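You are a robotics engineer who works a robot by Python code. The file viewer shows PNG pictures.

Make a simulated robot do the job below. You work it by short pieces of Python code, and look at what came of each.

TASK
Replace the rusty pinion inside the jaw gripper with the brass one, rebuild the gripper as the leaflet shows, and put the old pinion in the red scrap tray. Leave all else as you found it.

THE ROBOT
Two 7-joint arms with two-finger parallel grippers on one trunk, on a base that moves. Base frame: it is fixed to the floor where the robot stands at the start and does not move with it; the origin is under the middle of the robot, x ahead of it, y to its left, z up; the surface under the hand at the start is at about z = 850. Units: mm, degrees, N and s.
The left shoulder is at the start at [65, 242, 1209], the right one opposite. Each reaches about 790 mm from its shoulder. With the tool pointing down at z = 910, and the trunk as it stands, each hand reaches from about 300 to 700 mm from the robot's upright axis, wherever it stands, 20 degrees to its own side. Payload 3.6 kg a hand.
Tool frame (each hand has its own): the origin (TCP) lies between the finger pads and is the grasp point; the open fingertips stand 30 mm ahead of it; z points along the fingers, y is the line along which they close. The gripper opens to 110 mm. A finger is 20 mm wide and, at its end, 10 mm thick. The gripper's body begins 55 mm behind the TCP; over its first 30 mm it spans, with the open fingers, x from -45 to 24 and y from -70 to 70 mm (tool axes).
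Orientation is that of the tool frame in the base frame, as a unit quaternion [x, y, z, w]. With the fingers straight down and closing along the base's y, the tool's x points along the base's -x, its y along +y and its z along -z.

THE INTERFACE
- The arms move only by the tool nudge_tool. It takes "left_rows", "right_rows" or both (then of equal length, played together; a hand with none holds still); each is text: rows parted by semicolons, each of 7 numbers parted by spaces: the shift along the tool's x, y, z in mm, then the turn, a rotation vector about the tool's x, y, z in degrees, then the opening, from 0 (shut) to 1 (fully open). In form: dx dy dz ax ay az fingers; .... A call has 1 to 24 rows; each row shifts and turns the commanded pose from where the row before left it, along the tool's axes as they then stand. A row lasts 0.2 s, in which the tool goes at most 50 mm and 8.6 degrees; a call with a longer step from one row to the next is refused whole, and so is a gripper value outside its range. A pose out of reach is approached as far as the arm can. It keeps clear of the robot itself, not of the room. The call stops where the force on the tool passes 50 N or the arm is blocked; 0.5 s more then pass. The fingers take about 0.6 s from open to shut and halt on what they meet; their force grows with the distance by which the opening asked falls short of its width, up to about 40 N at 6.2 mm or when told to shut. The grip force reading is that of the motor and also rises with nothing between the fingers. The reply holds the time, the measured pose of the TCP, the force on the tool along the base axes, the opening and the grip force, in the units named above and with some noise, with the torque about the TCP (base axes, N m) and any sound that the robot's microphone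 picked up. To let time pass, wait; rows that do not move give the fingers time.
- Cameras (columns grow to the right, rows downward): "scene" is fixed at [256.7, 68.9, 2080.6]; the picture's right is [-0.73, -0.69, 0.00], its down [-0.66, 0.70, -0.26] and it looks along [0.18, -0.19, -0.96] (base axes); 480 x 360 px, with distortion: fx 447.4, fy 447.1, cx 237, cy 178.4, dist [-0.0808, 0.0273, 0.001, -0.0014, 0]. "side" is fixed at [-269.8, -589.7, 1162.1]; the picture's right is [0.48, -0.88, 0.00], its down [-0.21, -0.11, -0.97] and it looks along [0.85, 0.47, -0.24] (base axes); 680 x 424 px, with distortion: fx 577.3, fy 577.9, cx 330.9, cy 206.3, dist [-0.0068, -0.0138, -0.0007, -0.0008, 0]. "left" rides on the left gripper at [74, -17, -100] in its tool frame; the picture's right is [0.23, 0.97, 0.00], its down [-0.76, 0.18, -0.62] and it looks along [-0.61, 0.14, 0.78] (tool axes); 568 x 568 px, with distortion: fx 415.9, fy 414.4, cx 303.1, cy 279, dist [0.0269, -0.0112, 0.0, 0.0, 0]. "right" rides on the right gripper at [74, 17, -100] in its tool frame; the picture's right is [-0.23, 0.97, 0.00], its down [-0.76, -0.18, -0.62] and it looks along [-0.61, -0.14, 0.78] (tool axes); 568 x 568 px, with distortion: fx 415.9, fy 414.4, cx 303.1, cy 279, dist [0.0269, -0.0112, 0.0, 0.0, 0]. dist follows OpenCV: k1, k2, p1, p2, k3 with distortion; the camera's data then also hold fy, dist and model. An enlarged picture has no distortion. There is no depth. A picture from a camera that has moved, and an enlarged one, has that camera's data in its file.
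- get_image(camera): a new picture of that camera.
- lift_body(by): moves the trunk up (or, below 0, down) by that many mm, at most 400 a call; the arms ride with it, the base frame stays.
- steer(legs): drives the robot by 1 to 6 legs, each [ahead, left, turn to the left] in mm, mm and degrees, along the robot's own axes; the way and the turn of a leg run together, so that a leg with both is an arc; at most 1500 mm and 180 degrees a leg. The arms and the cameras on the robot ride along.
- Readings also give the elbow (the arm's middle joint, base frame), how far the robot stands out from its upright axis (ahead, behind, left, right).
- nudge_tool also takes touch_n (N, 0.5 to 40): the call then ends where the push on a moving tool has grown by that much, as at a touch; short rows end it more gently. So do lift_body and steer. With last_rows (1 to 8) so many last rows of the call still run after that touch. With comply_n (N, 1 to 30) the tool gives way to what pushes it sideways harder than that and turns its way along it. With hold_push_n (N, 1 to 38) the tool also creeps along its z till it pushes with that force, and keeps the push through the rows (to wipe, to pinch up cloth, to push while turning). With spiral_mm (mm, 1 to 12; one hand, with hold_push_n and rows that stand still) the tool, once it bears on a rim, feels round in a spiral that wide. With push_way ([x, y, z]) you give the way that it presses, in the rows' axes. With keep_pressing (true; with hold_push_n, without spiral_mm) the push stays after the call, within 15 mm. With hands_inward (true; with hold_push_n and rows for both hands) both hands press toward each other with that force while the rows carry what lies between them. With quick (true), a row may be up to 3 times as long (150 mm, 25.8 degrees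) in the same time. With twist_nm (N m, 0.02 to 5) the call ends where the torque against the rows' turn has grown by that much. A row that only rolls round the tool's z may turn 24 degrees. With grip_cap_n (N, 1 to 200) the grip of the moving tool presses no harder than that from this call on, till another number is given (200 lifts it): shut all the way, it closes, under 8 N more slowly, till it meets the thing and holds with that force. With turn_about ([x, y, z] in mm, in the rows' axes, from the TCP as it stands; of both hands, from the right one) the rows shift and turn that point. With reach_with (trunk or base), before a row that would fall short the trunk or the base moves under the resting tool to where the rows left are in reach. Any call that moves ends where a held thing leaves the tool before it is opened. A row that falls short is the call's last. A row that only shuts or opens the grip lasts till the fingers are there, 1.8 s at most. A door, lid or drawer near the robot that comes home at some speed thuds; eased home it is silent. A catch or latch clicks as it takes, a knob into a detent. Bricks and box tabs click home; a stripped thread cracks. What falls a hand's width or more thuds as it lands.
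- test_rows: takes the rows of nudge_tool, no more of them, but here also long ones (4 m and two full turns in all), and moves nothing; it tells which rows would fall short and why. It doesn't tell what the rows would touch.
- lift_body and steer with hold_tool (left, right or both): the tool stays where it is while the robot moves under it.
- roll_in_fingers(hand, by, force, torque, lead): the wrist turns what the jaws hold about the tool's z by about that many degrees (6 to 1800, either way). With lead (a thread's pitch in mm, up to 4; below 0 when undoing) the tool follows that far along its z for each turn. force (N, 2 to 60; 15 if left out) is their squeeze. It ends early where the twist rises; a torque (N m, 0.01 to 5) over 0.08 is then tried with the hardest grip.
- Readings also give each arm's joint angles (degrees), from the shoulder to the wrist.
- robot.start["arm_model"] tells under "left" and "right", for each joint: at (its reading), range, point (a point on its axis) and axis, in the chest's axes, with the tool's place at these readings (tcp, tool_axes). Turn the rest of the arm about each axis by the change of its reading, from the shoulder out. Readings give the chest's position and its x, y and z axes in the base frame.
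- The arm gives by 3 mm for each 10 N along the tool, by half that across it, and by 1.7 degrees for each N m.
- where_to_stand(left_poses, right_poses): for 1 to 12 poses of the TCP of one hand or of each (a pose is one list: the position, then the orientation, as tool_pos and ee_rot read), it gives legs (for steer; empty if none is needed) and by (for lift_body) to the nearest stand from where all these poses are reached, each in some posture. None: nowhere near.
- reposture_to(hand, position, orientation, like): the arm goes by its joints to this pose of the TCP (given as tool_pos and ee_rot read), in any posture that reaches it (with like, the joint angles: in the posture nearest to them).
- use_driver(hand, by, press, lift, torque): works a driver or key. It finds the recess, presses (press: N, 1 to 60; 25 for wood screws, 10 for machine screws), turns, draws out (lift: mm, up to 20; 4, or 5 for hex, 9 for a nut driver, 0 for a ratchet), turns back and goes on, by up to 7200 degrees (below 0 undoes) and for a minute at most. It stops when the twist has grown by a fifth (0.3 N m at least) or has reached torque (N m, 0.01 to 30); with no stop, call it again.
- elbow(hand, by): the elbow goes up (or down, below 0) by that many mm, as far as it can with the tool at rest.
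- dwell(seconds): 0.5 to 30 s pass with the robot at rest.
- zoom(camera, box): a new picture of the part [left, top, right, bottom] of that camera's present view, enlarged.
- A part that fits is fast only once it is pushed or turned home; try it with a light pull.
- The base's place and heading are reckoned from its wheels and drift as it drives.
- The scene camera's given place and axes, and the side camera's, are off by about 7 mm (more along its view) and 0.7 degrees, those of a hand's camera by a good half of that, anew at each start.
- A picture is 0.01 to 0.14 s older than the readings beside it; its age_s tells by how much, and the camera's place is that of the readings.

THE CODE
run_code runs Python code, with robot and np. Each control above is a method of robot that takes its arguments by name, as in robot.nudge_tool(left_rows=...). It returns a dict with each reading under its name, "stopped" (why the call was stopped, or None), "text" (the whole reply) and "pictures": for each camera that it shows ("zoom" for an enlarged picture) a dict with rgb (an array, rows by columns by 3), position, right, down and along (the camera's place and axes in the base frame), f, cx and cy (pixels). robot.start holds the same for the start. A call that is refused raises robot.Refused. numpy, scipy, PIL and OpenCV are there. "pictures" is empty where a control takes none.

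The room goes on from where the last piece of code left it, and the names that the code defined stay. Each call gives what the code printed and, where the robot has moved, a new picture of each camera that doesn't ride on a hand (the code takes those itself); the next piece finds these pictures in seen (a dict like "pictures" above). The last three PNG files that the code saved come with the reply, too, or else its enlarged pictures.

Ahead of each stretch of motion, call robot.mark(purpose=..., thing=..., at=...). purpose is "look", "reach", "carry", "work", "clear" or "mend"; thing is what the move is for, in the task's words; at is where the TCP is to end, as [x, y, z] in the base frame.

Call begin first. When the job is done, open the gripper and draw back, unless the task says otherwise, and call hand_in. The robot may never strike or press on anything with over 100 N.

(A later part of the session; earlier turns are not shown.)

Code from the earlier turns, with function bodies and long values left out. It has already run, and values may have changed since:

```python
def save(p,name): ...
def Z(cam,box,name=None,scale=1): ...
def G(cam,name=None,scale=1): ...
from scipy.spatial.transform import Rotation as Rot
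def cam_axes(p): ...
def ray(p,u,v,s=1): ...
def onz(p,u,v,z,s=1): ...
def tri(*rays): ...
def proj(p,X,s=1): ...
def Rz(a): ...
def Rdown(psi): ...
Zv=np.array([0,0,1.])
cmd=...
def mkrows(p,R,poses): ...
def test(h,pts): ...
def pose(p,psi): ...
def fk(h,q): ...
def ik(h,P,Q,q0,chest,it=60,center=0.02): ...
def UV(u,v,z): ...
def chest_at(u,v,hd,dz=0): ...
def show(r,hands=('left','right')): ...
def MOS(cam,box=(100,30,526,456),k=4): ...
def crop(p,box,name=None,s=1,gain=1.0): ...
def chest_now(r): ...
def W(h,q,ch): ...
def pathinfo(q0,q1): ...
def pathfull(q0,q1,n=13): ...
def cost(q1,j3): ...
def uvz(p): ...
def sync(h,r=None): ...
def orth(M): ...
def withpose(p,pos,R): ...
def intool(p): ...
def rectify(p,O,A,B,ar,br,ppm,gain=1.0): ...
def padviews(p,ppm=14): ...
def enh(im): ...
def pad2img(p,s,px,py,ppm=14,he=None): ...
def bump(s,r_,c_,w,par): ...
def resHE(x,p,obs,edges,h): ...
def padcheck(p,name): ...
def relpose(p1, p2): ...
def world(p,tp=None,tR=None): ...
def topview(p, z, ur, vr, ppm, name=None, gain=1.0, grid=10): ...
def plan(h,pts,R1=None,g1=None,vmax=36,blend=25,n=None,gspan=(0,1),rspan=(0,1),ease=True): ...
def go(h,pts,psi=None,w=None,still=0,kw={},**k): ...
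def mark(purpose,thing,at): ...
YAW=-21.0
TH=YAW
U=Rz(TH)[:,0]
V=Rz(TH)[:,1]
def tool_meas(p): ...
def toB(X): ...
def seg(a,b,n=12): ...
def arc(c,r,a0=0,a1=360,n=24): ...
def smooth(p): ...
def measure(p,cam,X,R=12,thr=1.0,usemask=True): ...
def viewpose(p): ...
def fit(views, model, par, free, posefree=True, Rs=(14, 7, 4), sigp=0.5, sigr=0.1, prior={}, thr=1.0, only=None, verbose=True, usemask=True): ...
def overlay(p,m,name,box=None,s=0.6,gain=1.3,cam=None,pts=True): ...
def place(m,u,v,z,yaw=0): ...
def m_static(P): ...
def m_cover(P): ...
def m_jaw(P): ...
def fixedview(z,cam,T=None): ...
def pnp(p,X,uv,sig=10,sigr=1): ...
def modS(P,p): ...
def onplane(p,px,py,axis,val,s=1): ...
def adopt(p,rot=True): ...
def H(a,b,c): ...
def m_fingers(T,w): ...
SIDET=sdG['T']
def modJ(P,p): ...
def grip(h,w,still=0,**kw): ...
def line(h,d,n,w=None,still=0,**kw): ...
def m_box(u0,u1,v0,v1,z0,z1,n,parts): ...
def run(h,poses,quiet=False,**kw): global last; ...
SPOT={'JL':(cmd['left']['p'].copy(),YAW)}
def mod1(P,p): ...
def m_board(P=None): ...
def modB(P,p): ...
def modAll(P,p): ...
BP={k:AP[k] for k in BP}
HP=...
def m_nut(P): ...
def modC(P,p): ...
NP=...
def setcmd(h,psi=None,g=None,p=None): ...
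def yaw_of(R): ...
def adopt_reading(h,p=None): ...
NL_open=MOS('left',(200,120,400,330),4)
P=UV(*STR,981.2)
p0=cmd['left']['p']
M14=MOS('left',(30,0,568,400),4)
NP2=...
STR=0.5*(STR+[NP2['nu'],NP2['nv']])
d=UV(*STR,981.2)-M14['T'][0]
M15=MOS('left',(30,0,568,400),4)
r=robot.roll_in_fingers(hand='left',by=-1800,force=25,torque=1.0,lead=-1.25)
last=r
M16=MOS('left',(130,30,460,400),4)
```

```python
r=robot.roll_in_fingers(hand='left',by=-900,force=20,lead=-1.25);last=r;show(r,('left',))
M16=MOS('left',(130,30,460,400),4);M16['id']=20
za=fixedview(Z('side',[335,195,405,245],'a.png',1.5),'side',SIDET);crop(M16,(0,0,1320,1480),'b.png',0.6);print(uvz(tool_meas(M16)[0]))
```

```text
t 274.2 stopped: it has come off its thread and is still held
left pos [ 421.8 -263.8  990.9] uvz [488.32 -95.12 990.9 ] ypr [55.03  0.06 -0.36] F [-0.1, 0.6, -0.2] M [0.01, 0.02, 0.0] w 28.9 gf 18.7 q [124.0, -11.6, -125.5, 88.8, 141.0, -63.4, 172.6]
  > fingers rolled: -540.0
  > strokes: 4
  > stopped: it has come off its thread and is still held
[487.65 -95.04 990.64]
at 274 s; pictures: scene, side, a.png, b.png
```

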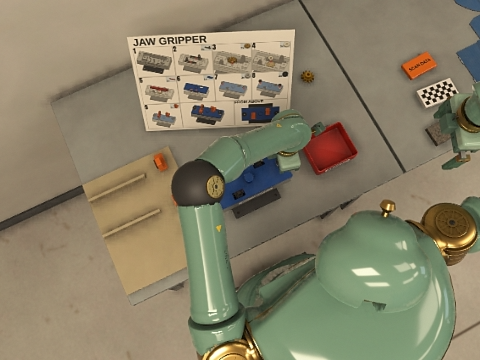

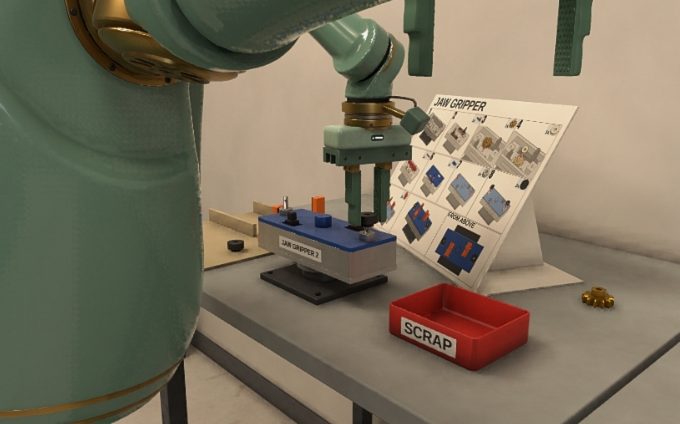

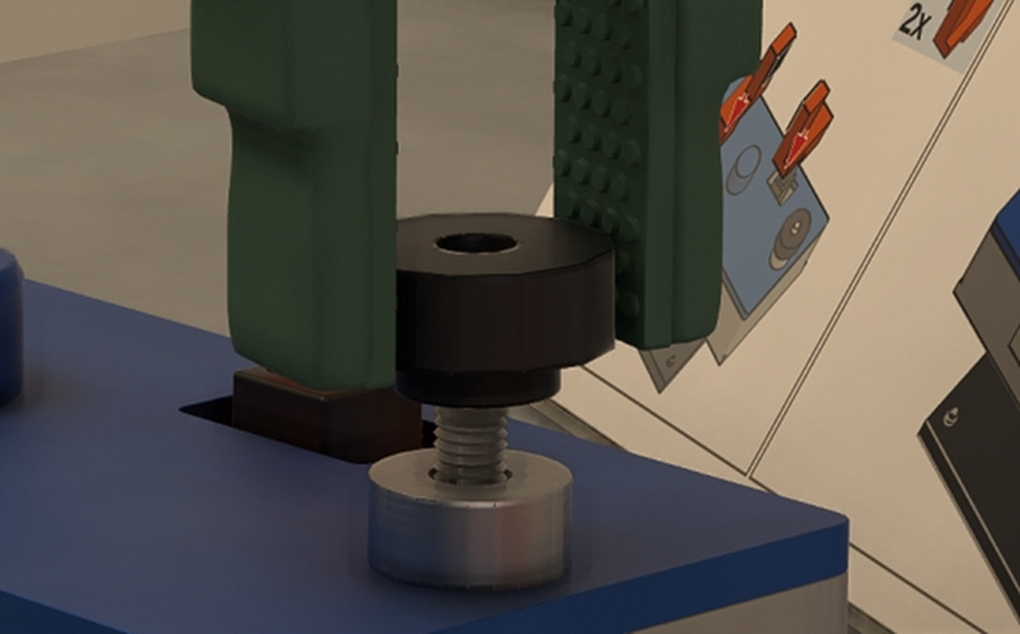

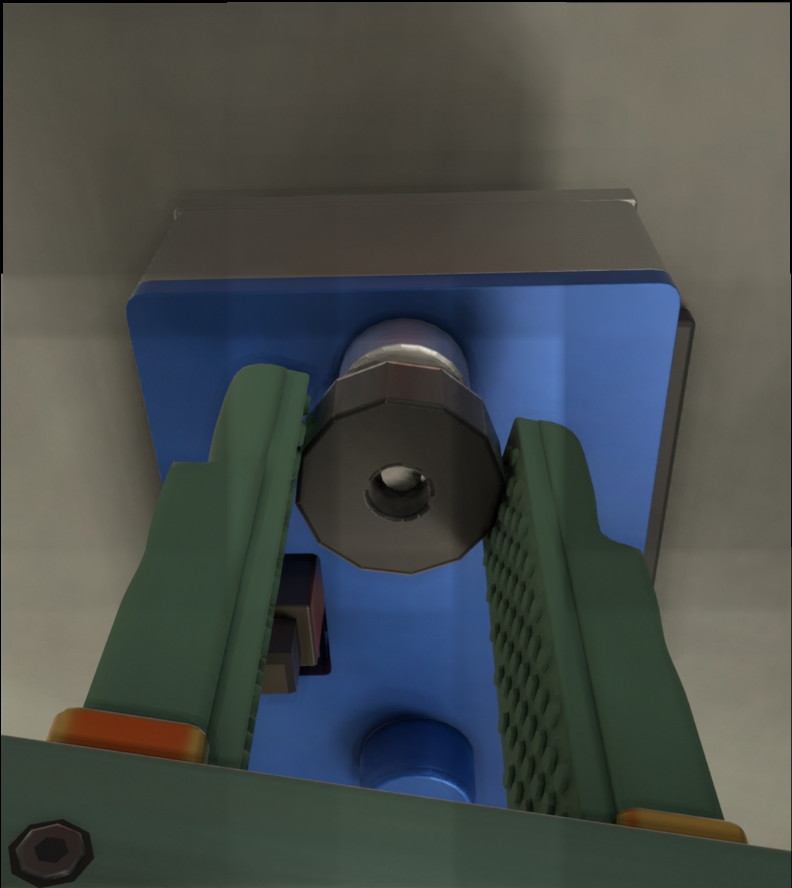

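```python
adopt_reading('left',M16);cmd['left']['g']=0
p0=cmd['left']['p'];P=UV(455,256,889.6)
mark('carry','right thumb nut to the board',P)
r=go('left',[p0+Zv*17],52,n=3,ease=False)
r=go('left',[p0+Zv*30,UV(462,215,1021),P+Zv*60,P+Zv*6],YAW,blend=[12,45,25],rspan=(0.0,0.8))
r=line('left',-Zv*12,6,touch_n=3)
```

```text
t 275.1 stopped: None
left pos [ 421.5 -262.1 1007.8] uvz [ 487.43  -93.64 1007.8 ] ypr [52.31  0.1   0.05] F [1.0, -1.0, 0.1] M [0.0, 0.01, -0.01] w 28.9 gf 18.5 q [125.2, -10.3, -123.5, 89.1, 142.7, -66.3, 170.2]
  > left joints allow a turn about the tool's z of: [360.0, -20.0]
   meas-cmd (uvz) [-0.21  1.41  0.16]
t 279.2 stopped: None
left pos [517.5  76.1 896.6] uvz [455.86 256.5  896.6 ] ypr [-20.87  -0.13  -0.09] F [0.7, 0.4, -0.4] M [-0.04, 0.01, 0.0] w 28.9 gf 18.6 q [103.9, 58.3, -123.9, 122.4, 98.5, -75.8, 86.1]
  > left joints allow a turn about the tool's z of: [260.0, -90.0]
   meas-cmd (uvz) [0.86 0.5  1.  ]
t 280.6 stopped: stopped in row 5 (left hand): the force on the tool changed by as much as was asked; the commanded pose now lies on the row's line, as far along as the tool got
left pos [516.8  76.7 889.1] uvz [454.99 256.81 889.1 ] ypr [-20.87  -0.13  -0.09] F [0.0, 0.9, 0.9] M [0.0, 0.0, 0.01] w 28.9 gf 19.0 q [103.0, 58.0, -124.0, 121.8, 97.6, -75.2, 86.0]
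  > left joints allow a turn about the tool's z of: [260.0, -80.0]
  > stopped in row 5 (left hand): the force on the tool changed by as much as was asked; the commanded pose now lies on the row's line, as far along as the tool got
   meas-cmd (uvz) [-0.01  0.81  0.  ]
at 281 s; pictures: scene, side
```

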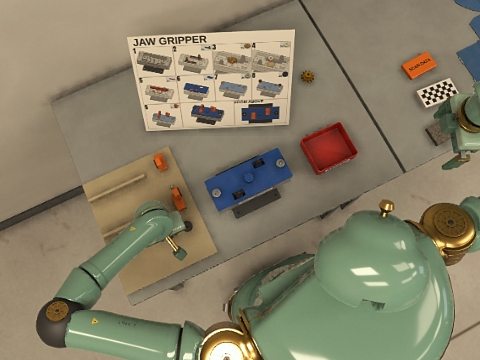

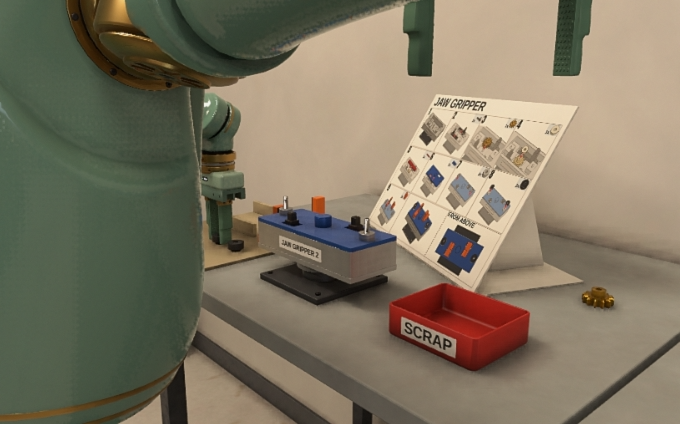

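```python
mark('clear','right thumb nut',cmd['left']['p'])
r=grip('left',40)
NR_open=MOS('left',(200,120,400,330),4)
adopt_reading('left',NR_open);SPOT['NR']=(cmd['left']['p'].copy(),YAW)
STL=np.array([487.5,93.05])
P=UV(*STL,971);p0=cmd['left']['p']
mark('reach','left spacer',P)
r=go('left',[p0+Zv*125,P+Zv*45,P],YAW,33,blend=[55,22],gspan=(0.2,0.7))
M17=MOS('left',(30,0,568,400),4);M17['id']=21
M17['use']=['nearB','far','left','wN1','wO1','knobB']
fit([M17],modC,HP,[],Rs=(24,10,4),verbose=2)
def m_ring(P):
    c=(P['su'],P['sv'],P['sz']);a=P.get('sdir',0)
    return {'sF':arc(c,P['sr'],a-75,a+75,20),'sB':arc((P['su'],P['sv'],P['sz']-P['sh']),P['sr'],a+115,a+245,16)}
SP=dict(su=STL[0],sv=STL[1],sz=HP['z']+9.2,sr=11,sh=9)
_=overlay(M17,{**modC(HP,M17),**m_ring(SP)},'a.png',s=0.6)
```

```text
t 281.2 stopped: None
left pos [517.1  76.3 890.3] uvz [455.41 256.54 890.3 ] ypr [-20.87  -0.13  -0.09] F [-0.1, -0.6, -0.8] M [0.0, 0.0, -0.03] w 40.1 gf 0.0 q [102.9, 58.0, -124.0, 122.1, 97.4, -75.2, 86.3]
  > left joints allow a turn about the tool's z of: [260.0, -80.0]
   meas-cmd (uvz) [0.41 0.54 1.2 ]
t 284.1 stopped: None
left pos [485.4 -88.6 971.1] uvz [484.91  91.24 971.1 ] ypr [-20.98   0.11  -0.02] F [-0.5, 0.3, -0.3] M [-0.02, -0.01, 0.01] w 33.9 gf 0.2 q [111.4, 28.6, -115.7, 115.2, 116.9, -80.4, 104.6]
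  > left joints allow a turn about the tool's z of: [310.0, -90.0]
   meas-cmd (uvz) [-2.59 -1.81  0.1 ]
view 0 tcp [485.76  92.11 972.13] ypr [-20.98   0.25   0.08] vs reading [0.09 0.99 0.48] sd [0.05 0.05 0.09] n 95 mad 0.29
     {'nearB': (24, 0.0), 'far': (20, -0.2), 'left': (24, -0.4), 'wN1': (12, 0.1), 'wO1': (8, -1.0), 'knobB': (7, 0.0)}
at 284 s; pictures: scene, side, a.png
```

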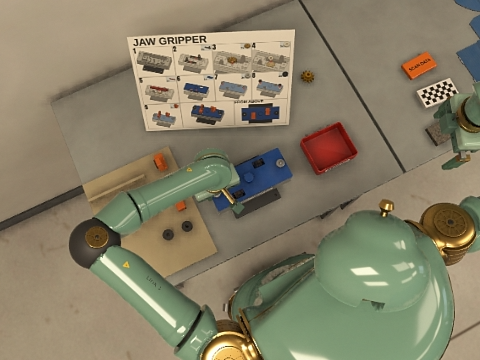

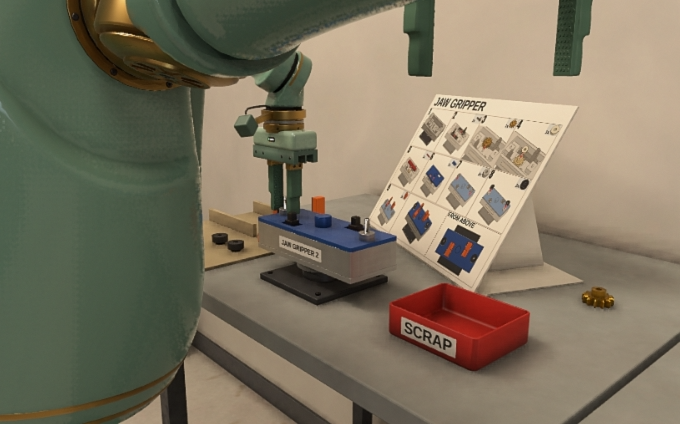

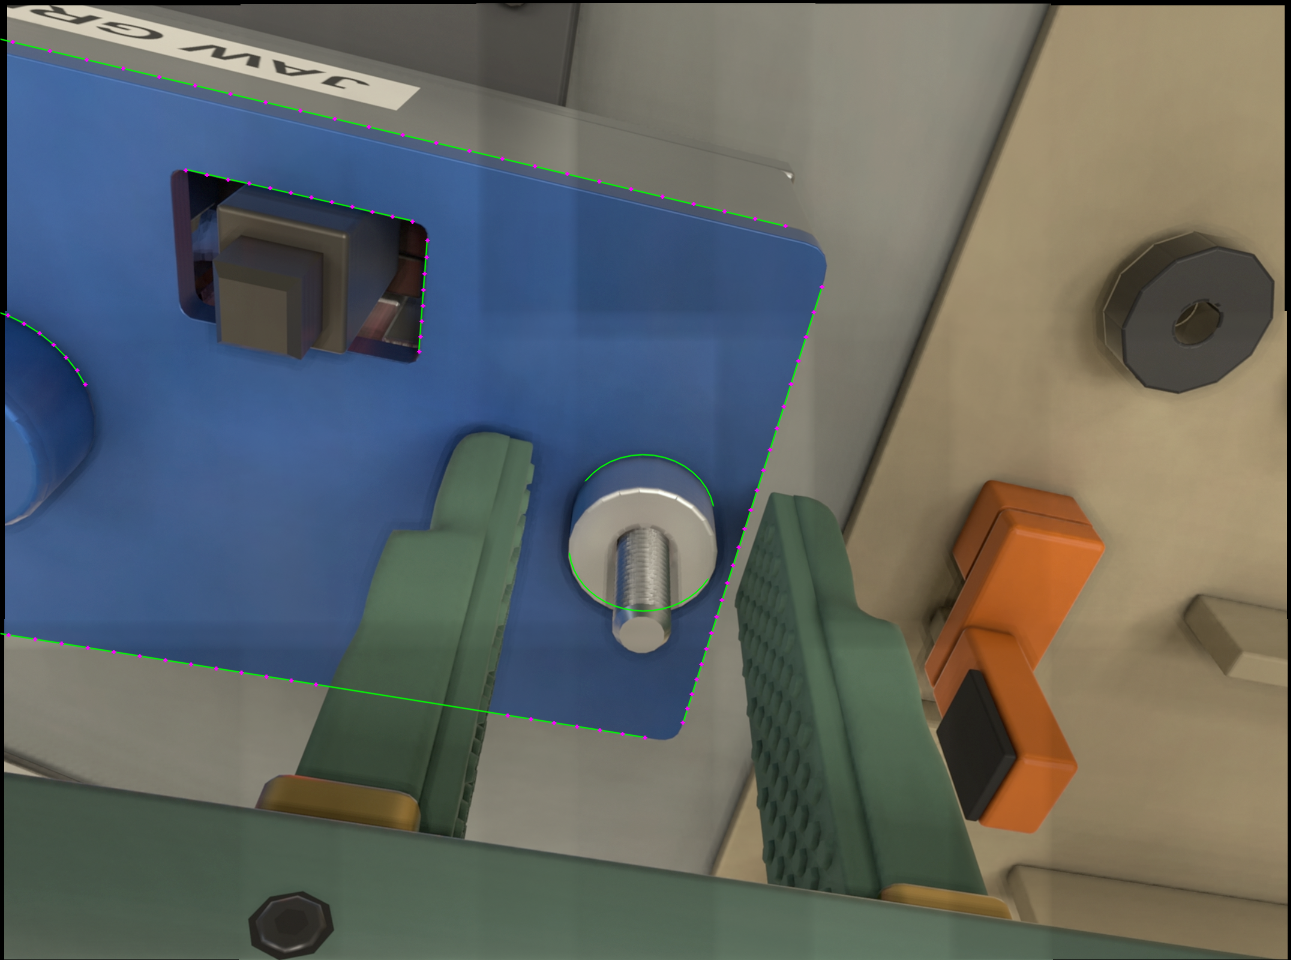

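```python
def close_at(h,target,w_pre,**kw):
    c=cmd[h];return run(h,[(target,c['R'],w_pre/110),(target,c['R'],0)],**kw)
adopt(M17,rot=False)
r=close_at('left',UV(*STL,970.3),28,grip_cap_n=20)
SL_grip=MOS('left',(30,0,460,400),4);SL_grip['id']=22;SL_grip['use']=M17['use']
fit([SL_grip],modC,HP,[],Rs=(24,10,4));crop(SL_grip,(700,600,1400,1200),'a.png',1.2)
P=UV(408,200,BP['bz']+SL_grip['T'][0][2]-HP['z'])
mark('carry','left spacer to the board',P)
r=line('left',Zv*36,5,touch_n=10)
```

```text
t 285.2 stopped: None
left pos [487.7 -87.7 970.2] uvz [486.74  92.9  970.2 ] ypr [-20.98   0.11  -0.02] F [-0.2, 0.3, 1.2] M [-0.04, -0.01, -0.03] w 21.3 gf 18.9 q [111.0, 28.6, -115.7, 114.5, 116.8, -80.4, 104.0]
  > left joints allow a turn about the tool's z of: [310.0, -90.0]
   meas-cmd (uvz) [-0.76 -0.15 -0.1 ]
view 0 tcp [486.72  92.73 971.82] ypr [-21.08  -0.08  -0.13] vs reading [-0.94 -0.12  1.53] sd [0.06 0.07 0.13] n 74 mad 0.35
t 287.1 stopped: None
left pos [ 489.8  -87.1 1006.4] uvz [ 488.48   94.21 1006.4 ] ypr [-20.98   0.11  -0.02] F [0.6, -0.8, 0.1] M [0.0, -0.02, 0.02] w 21.3 gf 19.3 q [115.7, 29.4, -114.2, 115.4, 123.0, -83.1, 103.5]
  > left joints allow a turn about the tool's z of: [320.0, -100.0]
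   meas-cmd (uvz) [0.98 1.16 0.1 ]
at 287 s; pictures: scene, side, a.png
```

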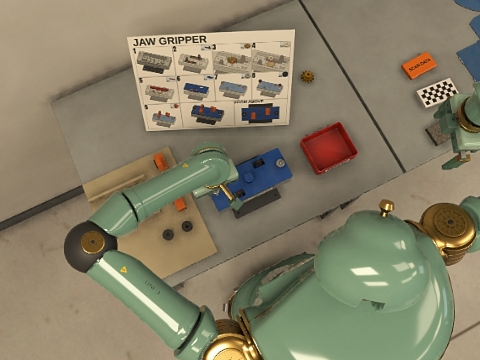

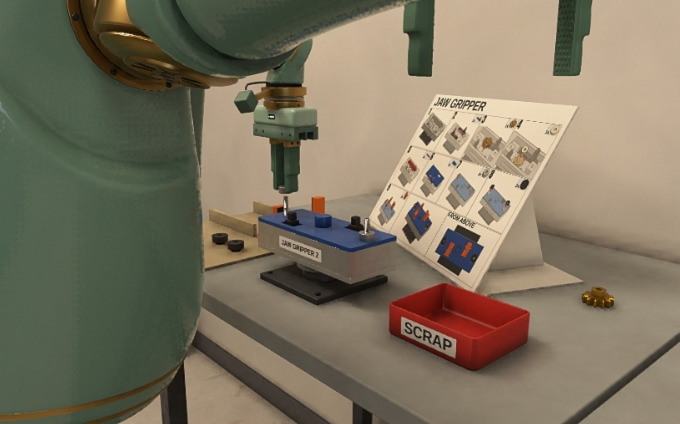

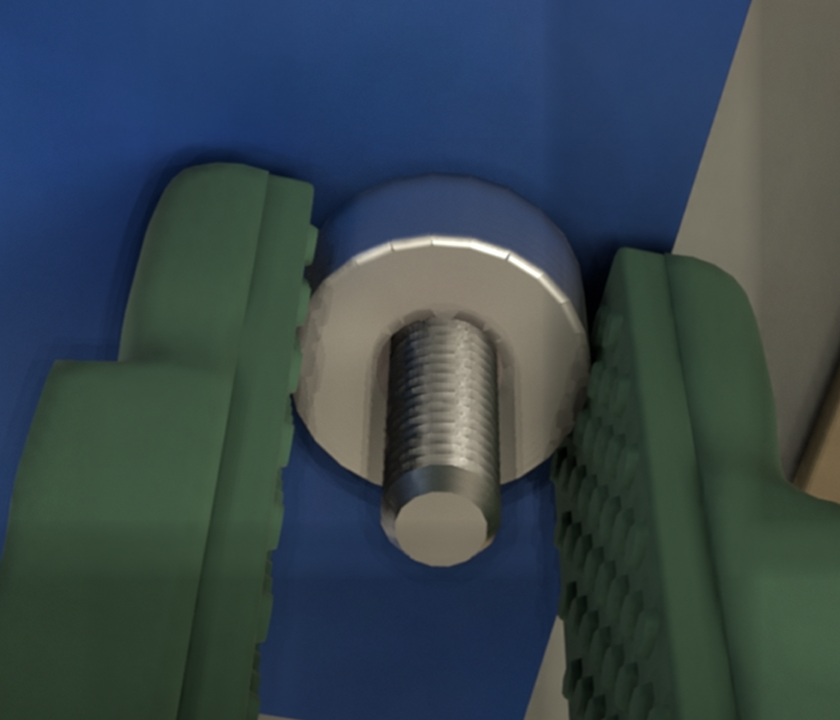

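```python
def setdown(h,via,P,blend,psi=YAW,gap=6,**k):
    r=go(h,list(via)+[P+Zv*gap],psi,blend=blend,**k)
    return line(h,-Zv*(gap+6),int(np.ceil((gap+6)/2)),touch_n=3)
p0=cmd['left']['p'];P=UV(408,200,888.3)
r=setdown('left',[p0+Zv*8,UV(425,180,1012),P+Zv*60],P,[6,35,25])
assert r['stopped'] and abs(r['left_tool_pos'][2]-888.5)<4
mark('clear','left spacer',cmd['left']['p'])
r=grip('left',33)
SL_open=MOS('left',(200,120,400,330),4);save(SL_open,'b.png')
adopt_reading('left',SL_open);SPOT['SL']=(cmd['left']['p'].copy(),YAW)
P=UV(*STR,971.3);p0=cmd['left']['p']
mark('reach','right spacer',P)
P=P+U*1.5
r=go('left',[p0+Zv*130,P+Zv*45,P],YAW,33,blend=[55,22])
M18=MOS('left',(30,0,568,400),4);M18['id']=23
M18['use']=['nearB','far','right','wF2','wO2','knobB']
fit([M18],modC,HP,[],Rs=(24,10,4),verbose=2)
SP.update(su=STR[0],sv=STR[1])
_=overlay(M18,{**modC(HP,M18),**m_ring(SP)},'a.png',s=0.6)
```

```text
t 289.4 stopped: None
left pos [453.7  43.5 892.4] uvz [407.98 203.2  892.4 ] ypr [-20.98   0.11  -0.02] F [-0.4, -0.4, -0.3] M [-0.02, 0.0, -0.01] w 21.3 gf 19.1 q [102.3, 51.5, -125.1, 132.2, 92.3, -77.0, 104.3]
  > left joints allow a turn about the tool's z of: [270.0, -60.0]
   meas-cmd (uvz) [-0.02  3.2  -1.9 ]
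t 290.7 stopped: stopped in row 4 (left hand): the force on the tool changed by as much as was asked; the commanded pose now lies on the row's line, as far along as the tool got
left pos [455.2  42.1 888.3] uvz [409.88 202.43 888.3 ] ypr [-20.98   0.11  -0.02] F [0.5, -0.7, 1.2] M [0.01, 0.0, 0.01] w 21.3 gf 18.8 q [101.6, 51.2, -125.1, 131.7, 91.6, -76.6, 104.3]
  > left joints allow a turn about the tool's z of: [270.0, -60.0]
  > stopped in row 4 (left hand): the force on the tool changed by as much as was asked; the commanded pose now lies on the row's line, as far along as the tool got
   meas-cmd (uvz) [0. 0. 0.]
t 291.3 stopped: None
left pos [455.5  41.9 887.9] uvz [410.23 202.35 887.9 ] ypr [-20.98   0.23  -0.04] F [0.5, -0.2, -0.5] M [0.01, -0.02, -0.03] w 33.2 gf 0.1 q [101.5, 51.1, -125.1, 131.6, 91.7, -76.6, 104.2]
  > left joints allow a turn about the tool's z of: [270.0, -60.0]
   meas-cmd (uvz) [ 0.35 -0.08 -0.4 ]
t 295.6 stopped: None
left pos [ 421.  -264.9  971.5] uvz [487.97 -96.43 971.5 ] ypr [-21.09  -0.23   0.04] F [-0.4, -0.6, 0.1] M [-0.01, 0.01, -0.02] w 33.2 gf 0.0 q [108.7, -5.2, -111.4, 88.1, 126.1, -81.1, 110.5]
  > left joints allow a turn about the tool's z of: [320.0, -90.0]
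   meas-cmd (uvz) [-1.4  -1.97  0.2 ]
view 0 tcp [487.7  -95.67 971.62] ypr [-21.01  -0.17   0.14] vs reading [-0.84  0.35 -0.02] sd [0.04 0.05 0.11] n 94 mad 0.12
     {'nearB': (23, -0.2), 'far': (27, 0.1), 'right': (24, -0.0), 'wF2': (7, 1.4), 'knobB': (13, -0.4)}
at 296 s; pictures: scene, side, b.png, a.png
```

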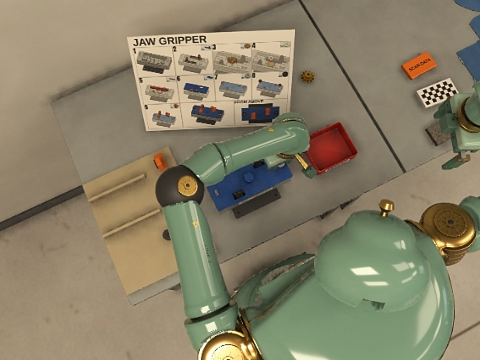

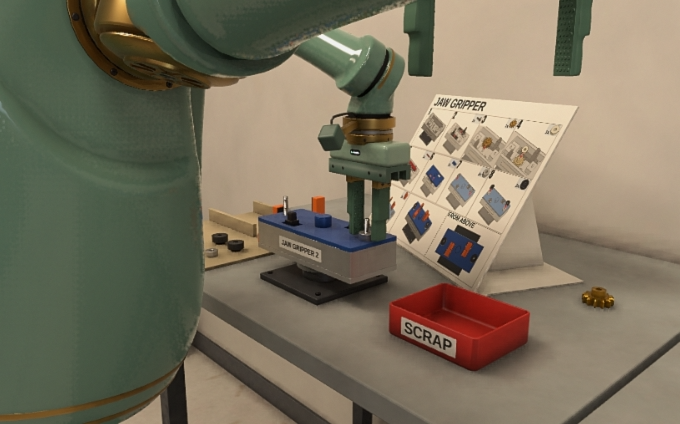

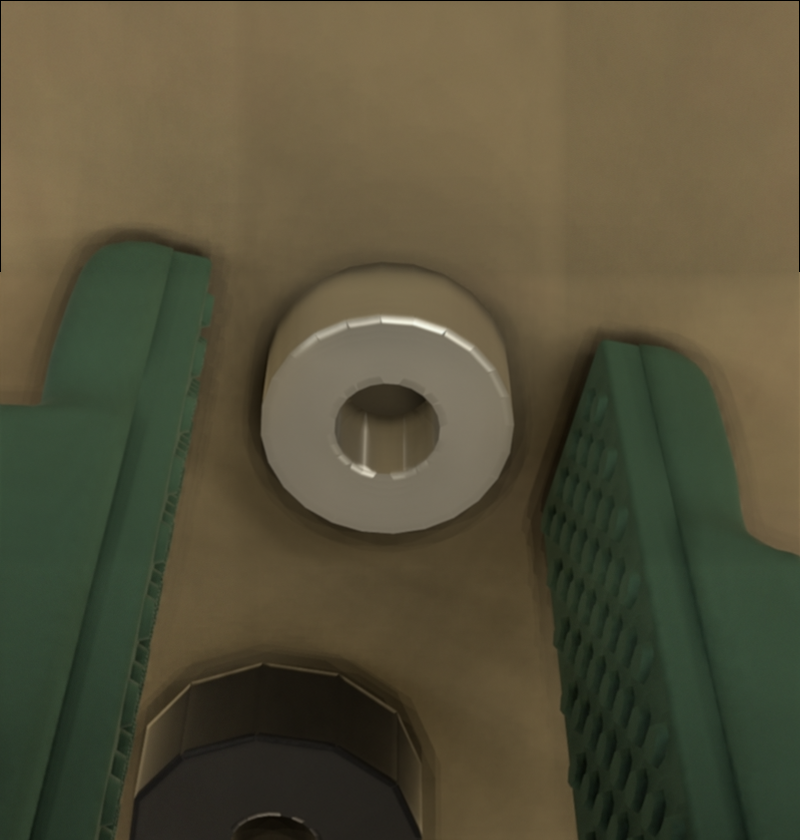

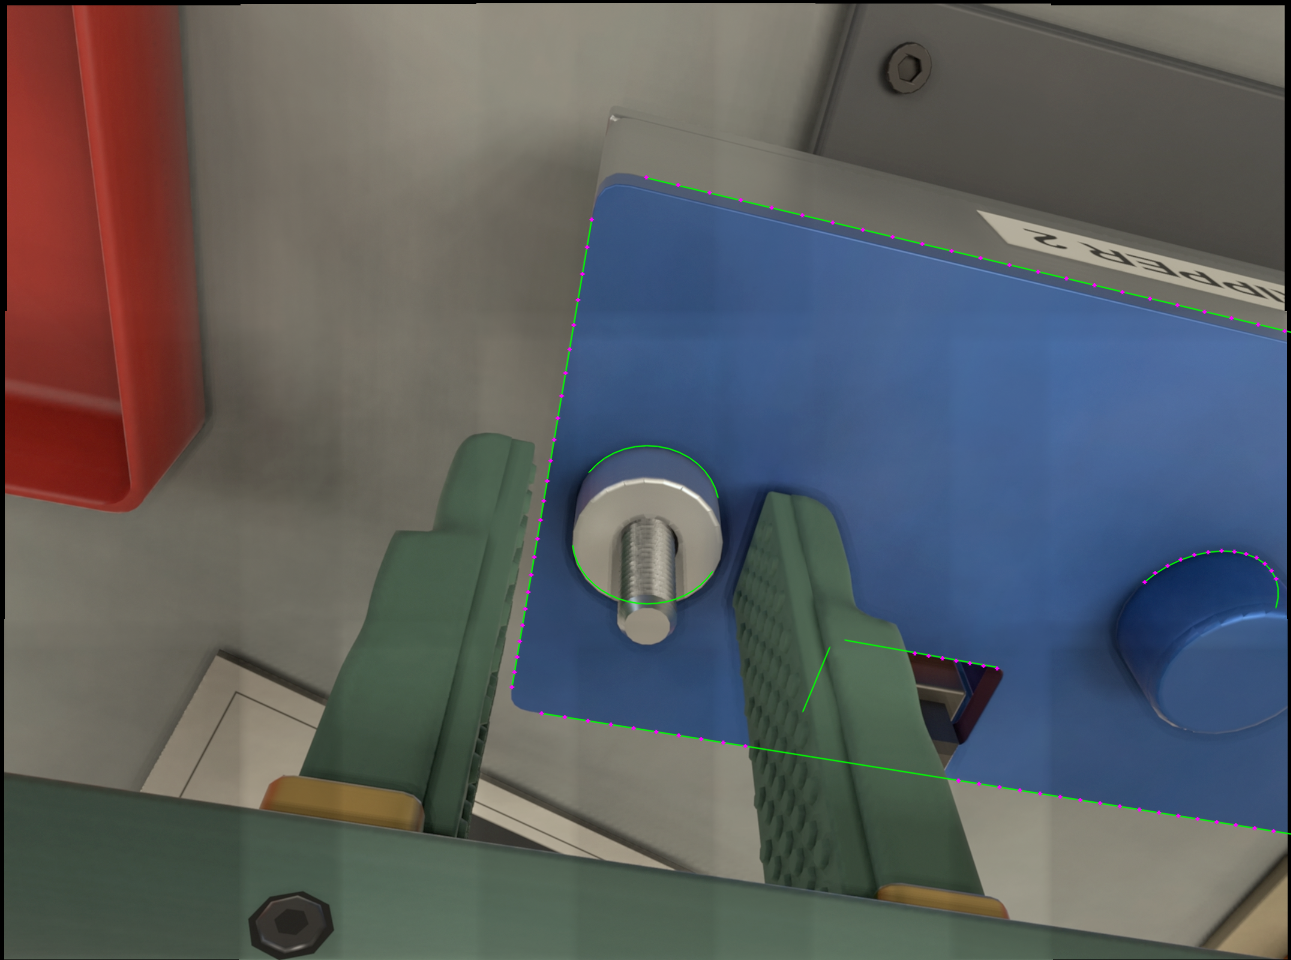

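```python
adopt(M18,rot=False)
r=close_at('left',UV(STR[0],STR[1]+0.1,970.5),28)
SR_grip=MOS('left',(30,0,568,400),4);SR_grip['id']=24;SR_grip['use']=M18['use']
fit([SR_grip],modC,HP,[],Rs=(24,10,4))
P=UV(409,255,888.3)
mark('carry','right spacer to the board',P)
r=line('left',Zv*36,5,touch_n=10)
assert not r['stopped'] and r['left_gripper_width']>19
p0=cmd['left']['p']
r=setdown('left',[p0+Zv*14,UV(415,220,1020),P+Zv*60],P,[12,45,25],gap=7)
assert r['stopped'] and abs(r['left_tool_pos'][2]-888.5)<4
mark('clear','right spacer',cmd['left']['p'])
r=grip('left',33)
SR_open=MOS('left',(200,120,400,330),4);save(SR_open,'b.png')
adopt_reading('left',SR_open);SPOT['SR']=(cmd['left']['p'].copy(),YAW)
a=Z('scene',[168,73,212,106],'a.png',2.2)
```

```text
t 296.8 stopped: None
left pos [ 421.2 -262.8  969.8] uvz [487.4 -94.4 969.8] ypr [-21.09  -0.23   0.04] F [-0.2, -0.3, 0.4] M [-0.02, -0.02, 0.01] w 21.0 gf 18.8 q [108.5, -5.0, -111.6, 88.3, 125.9, -80.9, 110.4]
  > left joints allow a turn about the tool's z of: [320.0, -90.0]
   meas-cmd (uvz) [-0.47 -0.04 -0.7 ]
view 0 tcp [487.83 -94.37 970.34] ypr [-21.02  -0.16   0.13] vs reading [0.47 0.36 0.28] sd [0.05 0.05 0.12] n 80 mad 0.20
t 298.6 stopped: None
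left pos [ 422.2 -263.2 1005.1] uvz [ 488.48  -94.42 1005.1 ] ypr [-21.09  -0.09   0.13] F [0.5, -0.3, -0.3] M [0.01, 0.01, 0.01] w 21.0 gf 19.0 q [112.4, -4.0, -109.3, 88.8, 130.7, -84.0, 110.4]
  > left joints allow a turn about the tool's z of: [320.0, -90.0]
   meas-cmd (uvz) [ 0.61 -0.05 -1.4 ]
t 302.9 stopped: None
left pos [472.9  91.5 894.1] uvz [408.7  254.89 894.1 ] ypr [-21.09  -0.09   0.13] F [0.3, 0.5, -0.1] M [0.0, 0.02, -0.01] w 21.0 gf 19.4 q [101.7, 63.4, -123.7, 132.1, 93.0, -79.3, 93.4]
  > left joints allow a turn about the tool's z of: [260.0, -80.0]
   meas-cmd (uvz) [-0.3  -0.11 -1.2 ]
t 304.4 stopped: stopped in row 5 (left hand): the force on the tool changed by as much as was asked; the commanded pose now lies on the row's line, as far along as the tool got
left pos [474.   90.3 889.7] uvz [410.16 254.17 889.7 ] ypr [-21.09  -0.23   0.04] F [-0.7, -0.3, 1.9] M [-0.01, -0.01, -0.02] w 21.0 gf 19.3 q [100.6, 62.8, -123.7, 131.4, 91.9, -78.6, 93.4]
  > left joints allow a turn about the tool's z of: [260.0, -80.0]
  > stopped in row 5 (left hand): the force on the tool changed by as much as was asked; the commanded pose now lies on the row's line, as far along as the tool got
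   meas-cmd (uvz) [ 1.16 -0.83  0.  ]
t 305.1 stopped: None
left pos [471.8  91.3 888.9] uvz [407.74 254.31 888.9 ] ypr [-21.09  -0.09   0.13] F [0.0, -0.1, -0.3] M [-0.03, 0.0, -0.01] w 33.3 gf 0.1 q [100.6, 62.9, -123.8, 131.5, 91.9, -78.6, 93.4]
  > left joints allow a turn about the tool's z of: [260.0, -80.0]
   meas-cmd (uvz) [-1.26 -0.69 -0.8 ]
at 305 s; pictures: scene, side, b.png, a.png
```

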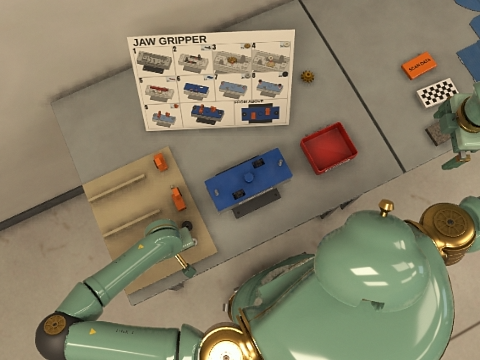

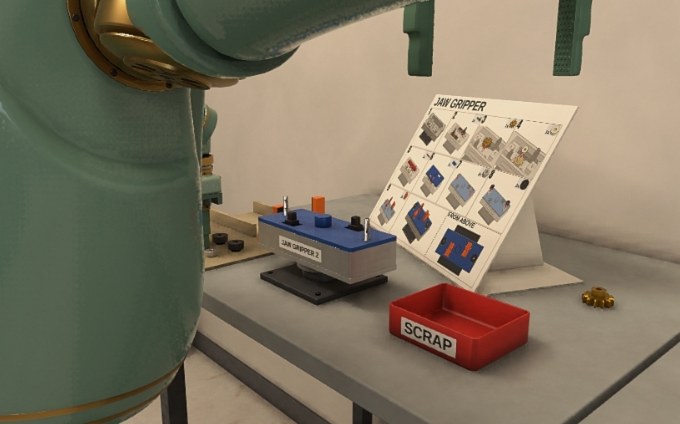

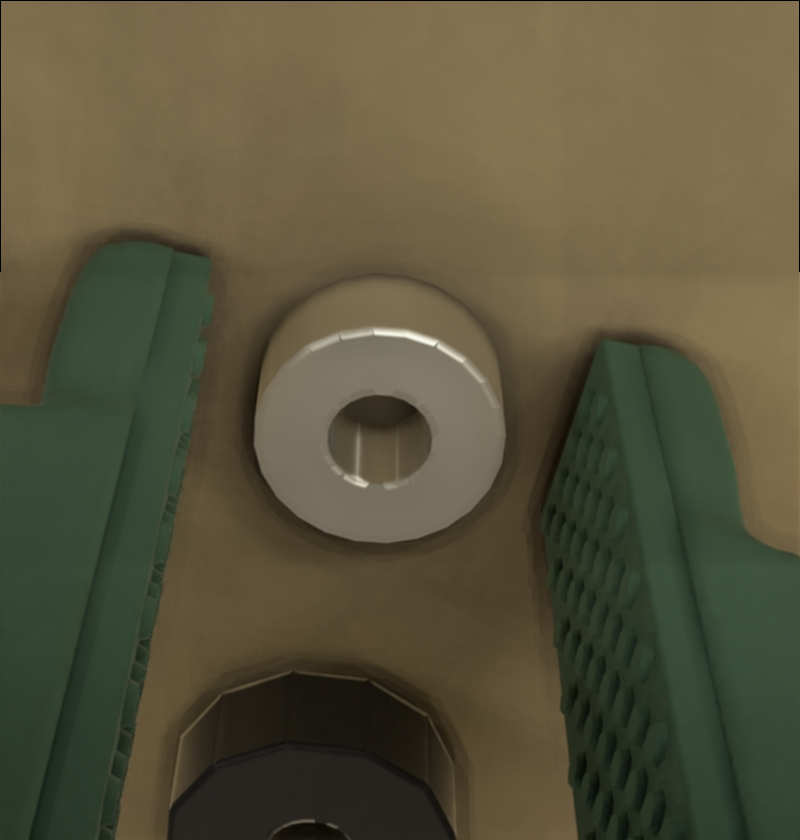

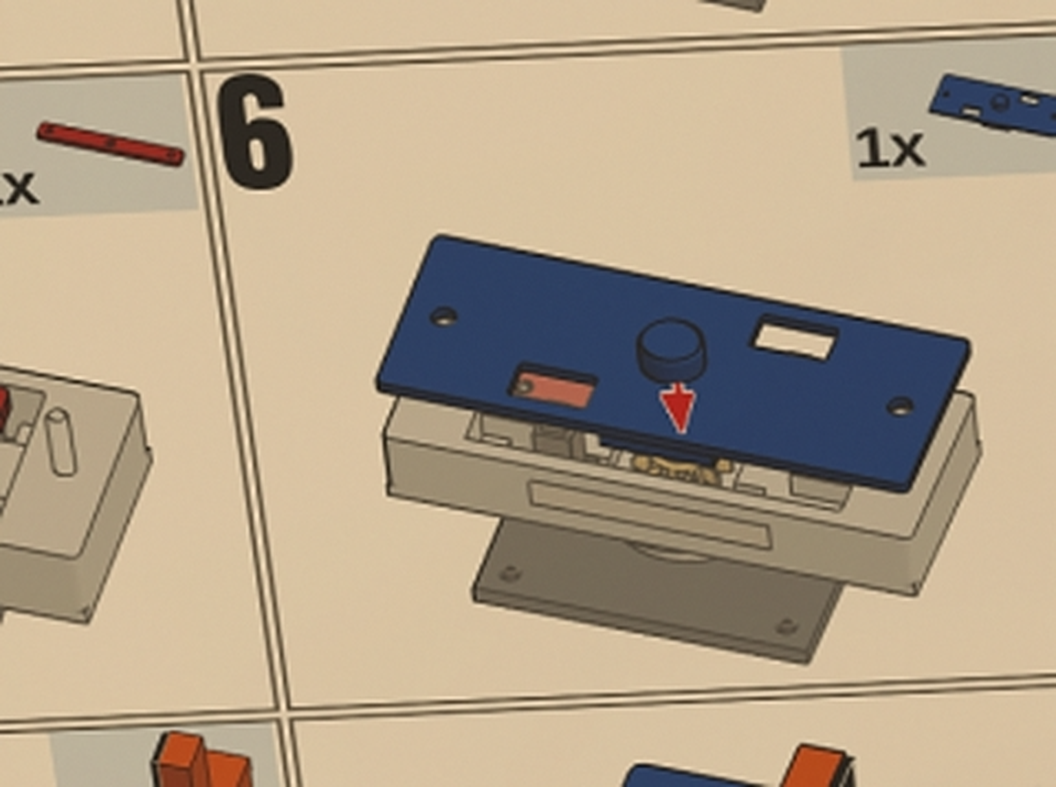

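```python
P=H(0,0,33);p0=cmd['left']['p']
mark('reach','blue cover, by its knob',P)
P=P+U*1.5+V*1.0
r=go('left',[p0+Zv*130,P+Zv*45,P],YAW,36,blend=[55,22])
M19=MOS('left',(30,0,568,400),4);M19['id']=25
M19['use']=['nearB','far','wN1','wO1','wO2','wF2','knobB','knobT']
fit([M19],modC,HP,[],Rs=(24,10,4),verbose=2)
_=overlay(M19,{**modC(HP,M19),**place(m_static(HP),HP['u'],HP['v'],HP['z'],HP['yaw'])},'a.png',s=0.6)
```

```text
t 308.9 stopped: None
left pos [ 459.5 -175.2  971.4] uvz [491.77   1.11 971.4 ] ypr [-21.09  -0.23   0.04] F [-0.2, -0.6, -0.3] M [0.01, 0.02, 0.0] w 36.0 gf 0.0 q [108.2, 12.8, -111.0, 104.0, 119.9, -82.4, 110.5]
  > left joints allow a turn about the tool's z of: [320.0, -100.0]
   meas-cmd (uvz) [2.55 0.8  0.17]
view 0 tcp [491.3    1.07 971.73] ypr [-20.96  -0.28   0.02] vs reading [ 0.25 -0.31 -0.31] sd [0.03 0.05 0.06] n 128 mad 0.30
     {'nearB': (38, -0.2), 'far': (31, 0.2), 'wN1': (12, 0.9), 'wO1': (8, -0.3), 'wO2': (8, -0.3), 'wF2': (8, 1.2), 'knobB': (15, -0.3), 'knobT': (8, 0.1)}
at 309 s; pictures: scene, side, a.png
```

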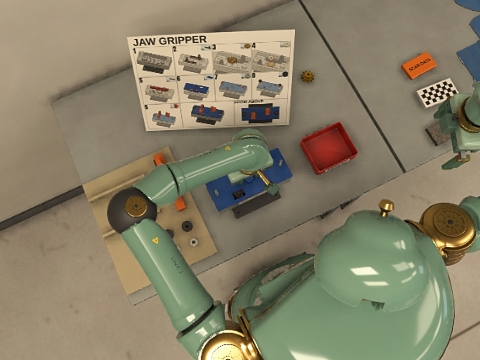

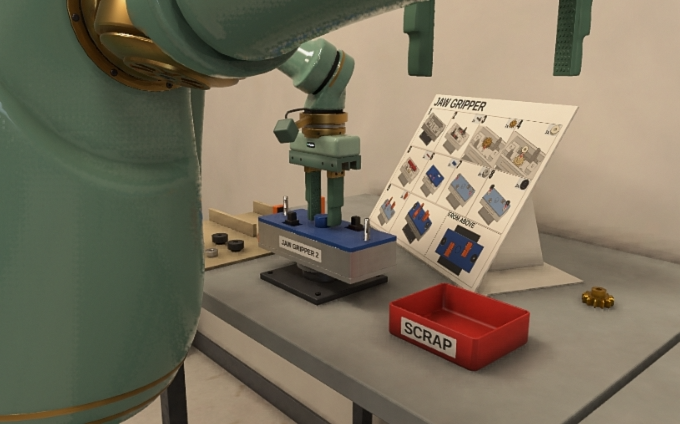

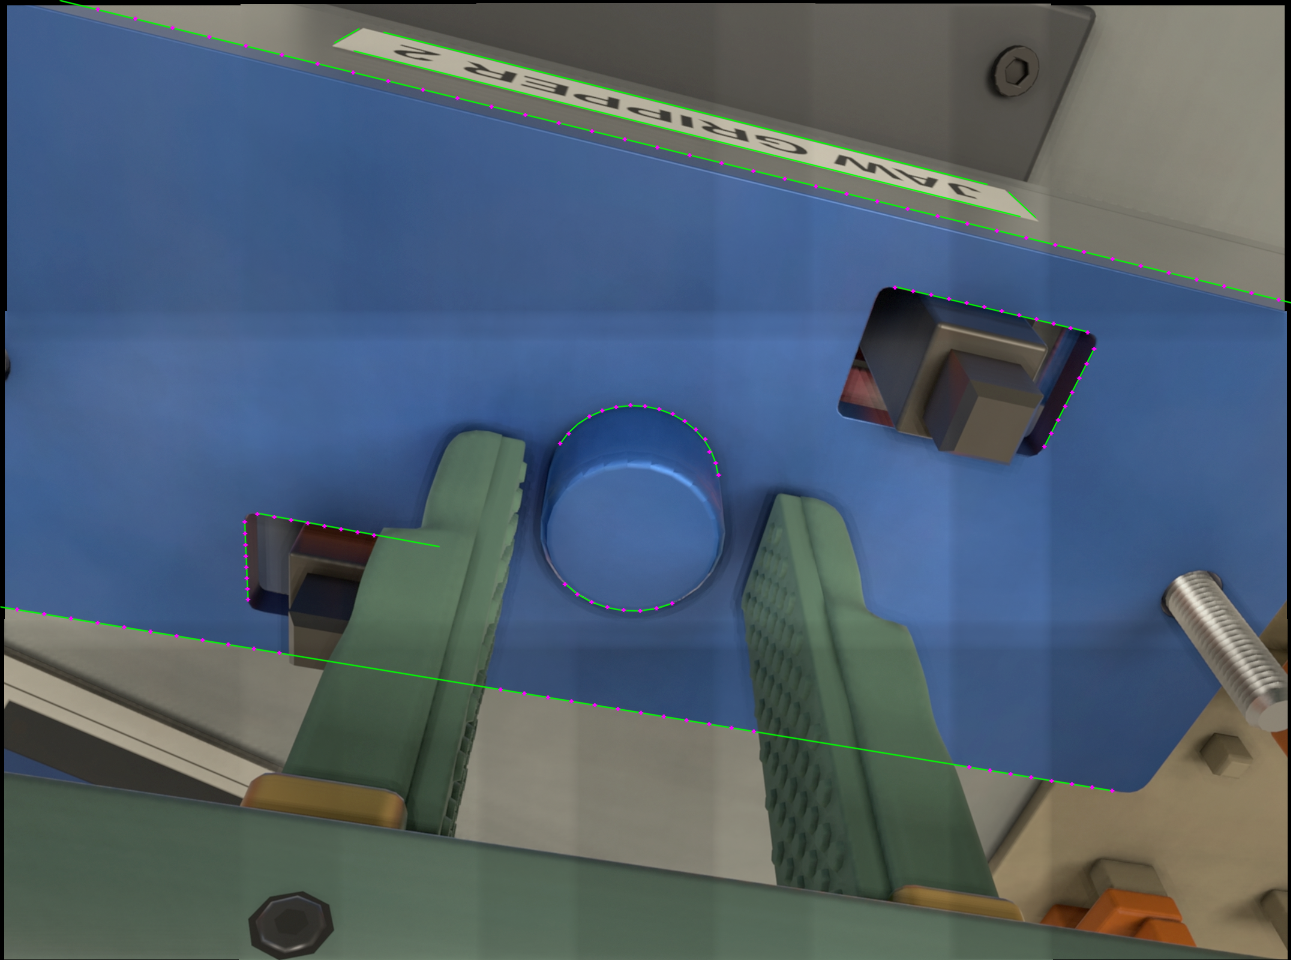

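```python
adopt(M19,rot=False)
r=close_at('left',H(0,0,32.3),31,grip_cap_n=200)
CV_grip=MOS('left',(0,0,568,400),4);CV_grip['id']=26;CV_grip['use']=M19['use']
fit([CV_grip],modC,HP,[],Rs=(24,10,4))
mark('carry','blue cover to the ribs of the board',UV(583,305,920))
r=line('left',Zv*44,9,touch_n=15)
z=fixedview(Z('side',[250,165,405,275],'a.png',1.8),'side',SIDET)
```

```text
t 309.4 stopped: None
left pos [ 457.  -175.9  971.4] uvz [489.68  -0.44 971.4 ] ypr [-20.98  -0.34   0.06] F [3.4, -1.5, 4.0] M [0.09, 0.01, -0.1] w 25.1 gf 40.3 q [108.3, 12.6, -111.1, 104.5, 119.6, -82.2, 111.1]
  > left joints allow a turn about the tool's z of: [320.0, -100.0]
   meas-cmd (uvz) [1.97 0.26 0.87]
view 0 tcp [488.77   0.03 973.74] ypr [-20.92  -0.33   0.02] vs reading [-0.75  0.36  1.96] sd [0.04 0.07 0.09] n 110 mad 0.32
t 311.7 stopped: None
left pos [ 454.8 -175.4 1015.1] uvz [ 487.45   -0.76 1015.1 ] ypr [-20.98  -0.11   0.02] F [-0.5, 0.7, -3.6] M [0.0, -0.02, -0.01] w 25.1 gf 39.8 q [113.6, 13.4, -108.8, 105.4, 126.6, -85.3, 110.9]
  > left joints allow a turn about the tool's z of: [320.0, -100.0]
   meas-cmd (uvz) [-0.27 -0.07  0.57]
at 312 s; pictures: scene, side, a.png
```

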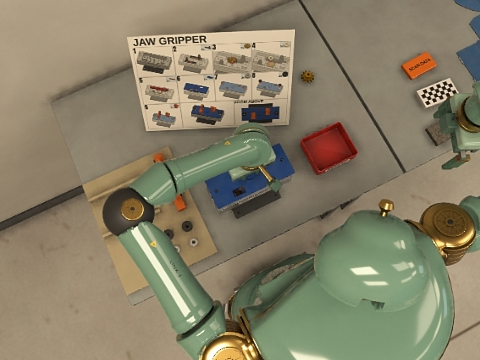

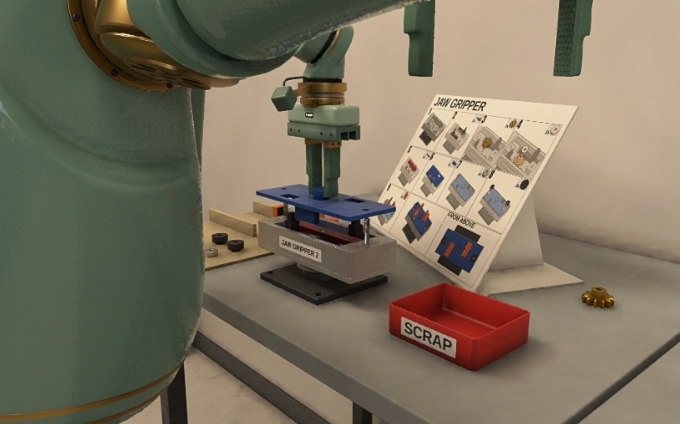

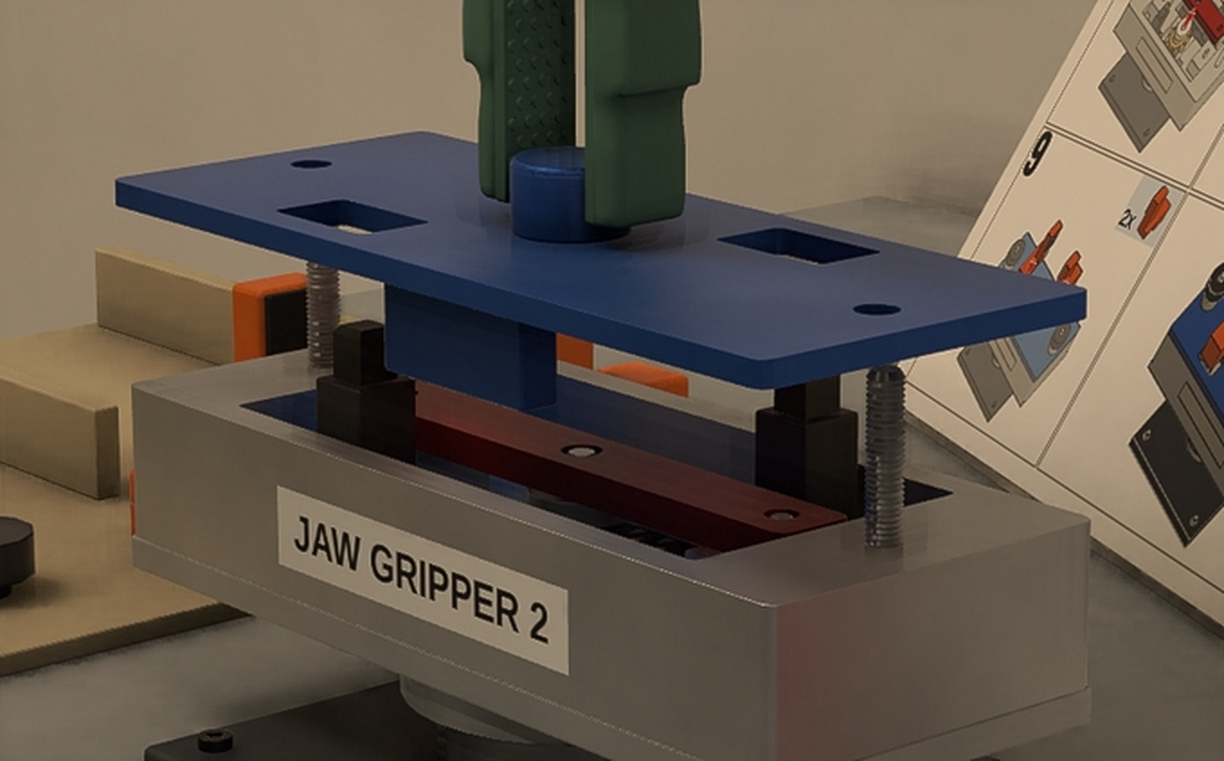

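```python
def fit_held(p,model,par,free,Rs=(24,10,4),prior={},verbose=1,thr=1.0):
    # model in a level frame tied to the tool: a=-tool x, b=tool y, c=-tool z, origin TCP
    q=dict(p);smooth(p);q.update(sm=p['sm'],mask=p['mask']);q['T']=(np.zeros(3),Rdown(TH))
    par=fit([q],model,par,free,posefree=False,Rs=Rs,prior=prior,verbose=0,thr=thr)
    ok=q['obs'][3];lab=q['obs'][4]
    m=model(par,q);names,uv,nn,ok,lab=q['obs'];r=((proj(world(q,*q['T']),toB(np.vstack([m[k] for k in names])))-uv)*nn).sum(1)
    if verbose: print('held:',{k:round(float(par[k]),2) for k in free},'n',ok.sum(),'mad %.2f'%np.median(np.abs(r[ok])))
    return par,q
def place6(m,P):
    R=Rot.from_euler('ZYX',[P['hy'],P['hp'],P['hr']],degrees=True).as_matrix();return {k:np.asarray(X)@R.T+[P['ha'],P['hb'],P['hc']] for k,X in m.items()}
def modCH(P,p):
    m=m_cover(P);m['knobT']=arc((0,0,P['hk']),P['rk2'],-40,40,8);m['nearS']=seg((-P['A']-0.2,-100,-P['tc']),(-P['A']-0.2,100,-P['tc']),50)
    return place6({k:m[k] for k in['nearS','far','wN1','wO1','wO2','wF2','wI1','wF1','knobB','knobT']},P)
CV_up=MOS('left',(0,0,568,400),4);CV_up['id']=27
CH,q=fit_held(CV_up,modCH,dict(HP,ha=-1.5,hb=0,hc=-33,hy=0,hp=0,hr=0),['ha','hb','hc','hy','hp','hr'],prior=dict(hy=1,hp=1,hr=1))
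_=overlay(q,modCH(CH,q),'a.png',s=0.55)
print(robot.test_rows(left_rows=mkrows(cmd['left']['p'],cmd['left']['R'],[(UV(490,0,1045),Rdown(YAW),0),(UV(583,303,1030),Rdown(YAW-90),0),(UV(583,303,920),Rdown(YAW-90),0),(UV(583,392,912),Rdown(YAW-90),0)]))['text'])
```

```text
held: {'ha': -0.78, 'hb': 0.85, 'hc': -36.42, 'hy': 0.04, 'hp': -0.29, 'hr': 0.0} n 125 mad 0.33
every row is in reach
at 312 s; pictures: scene, side, a.png
```

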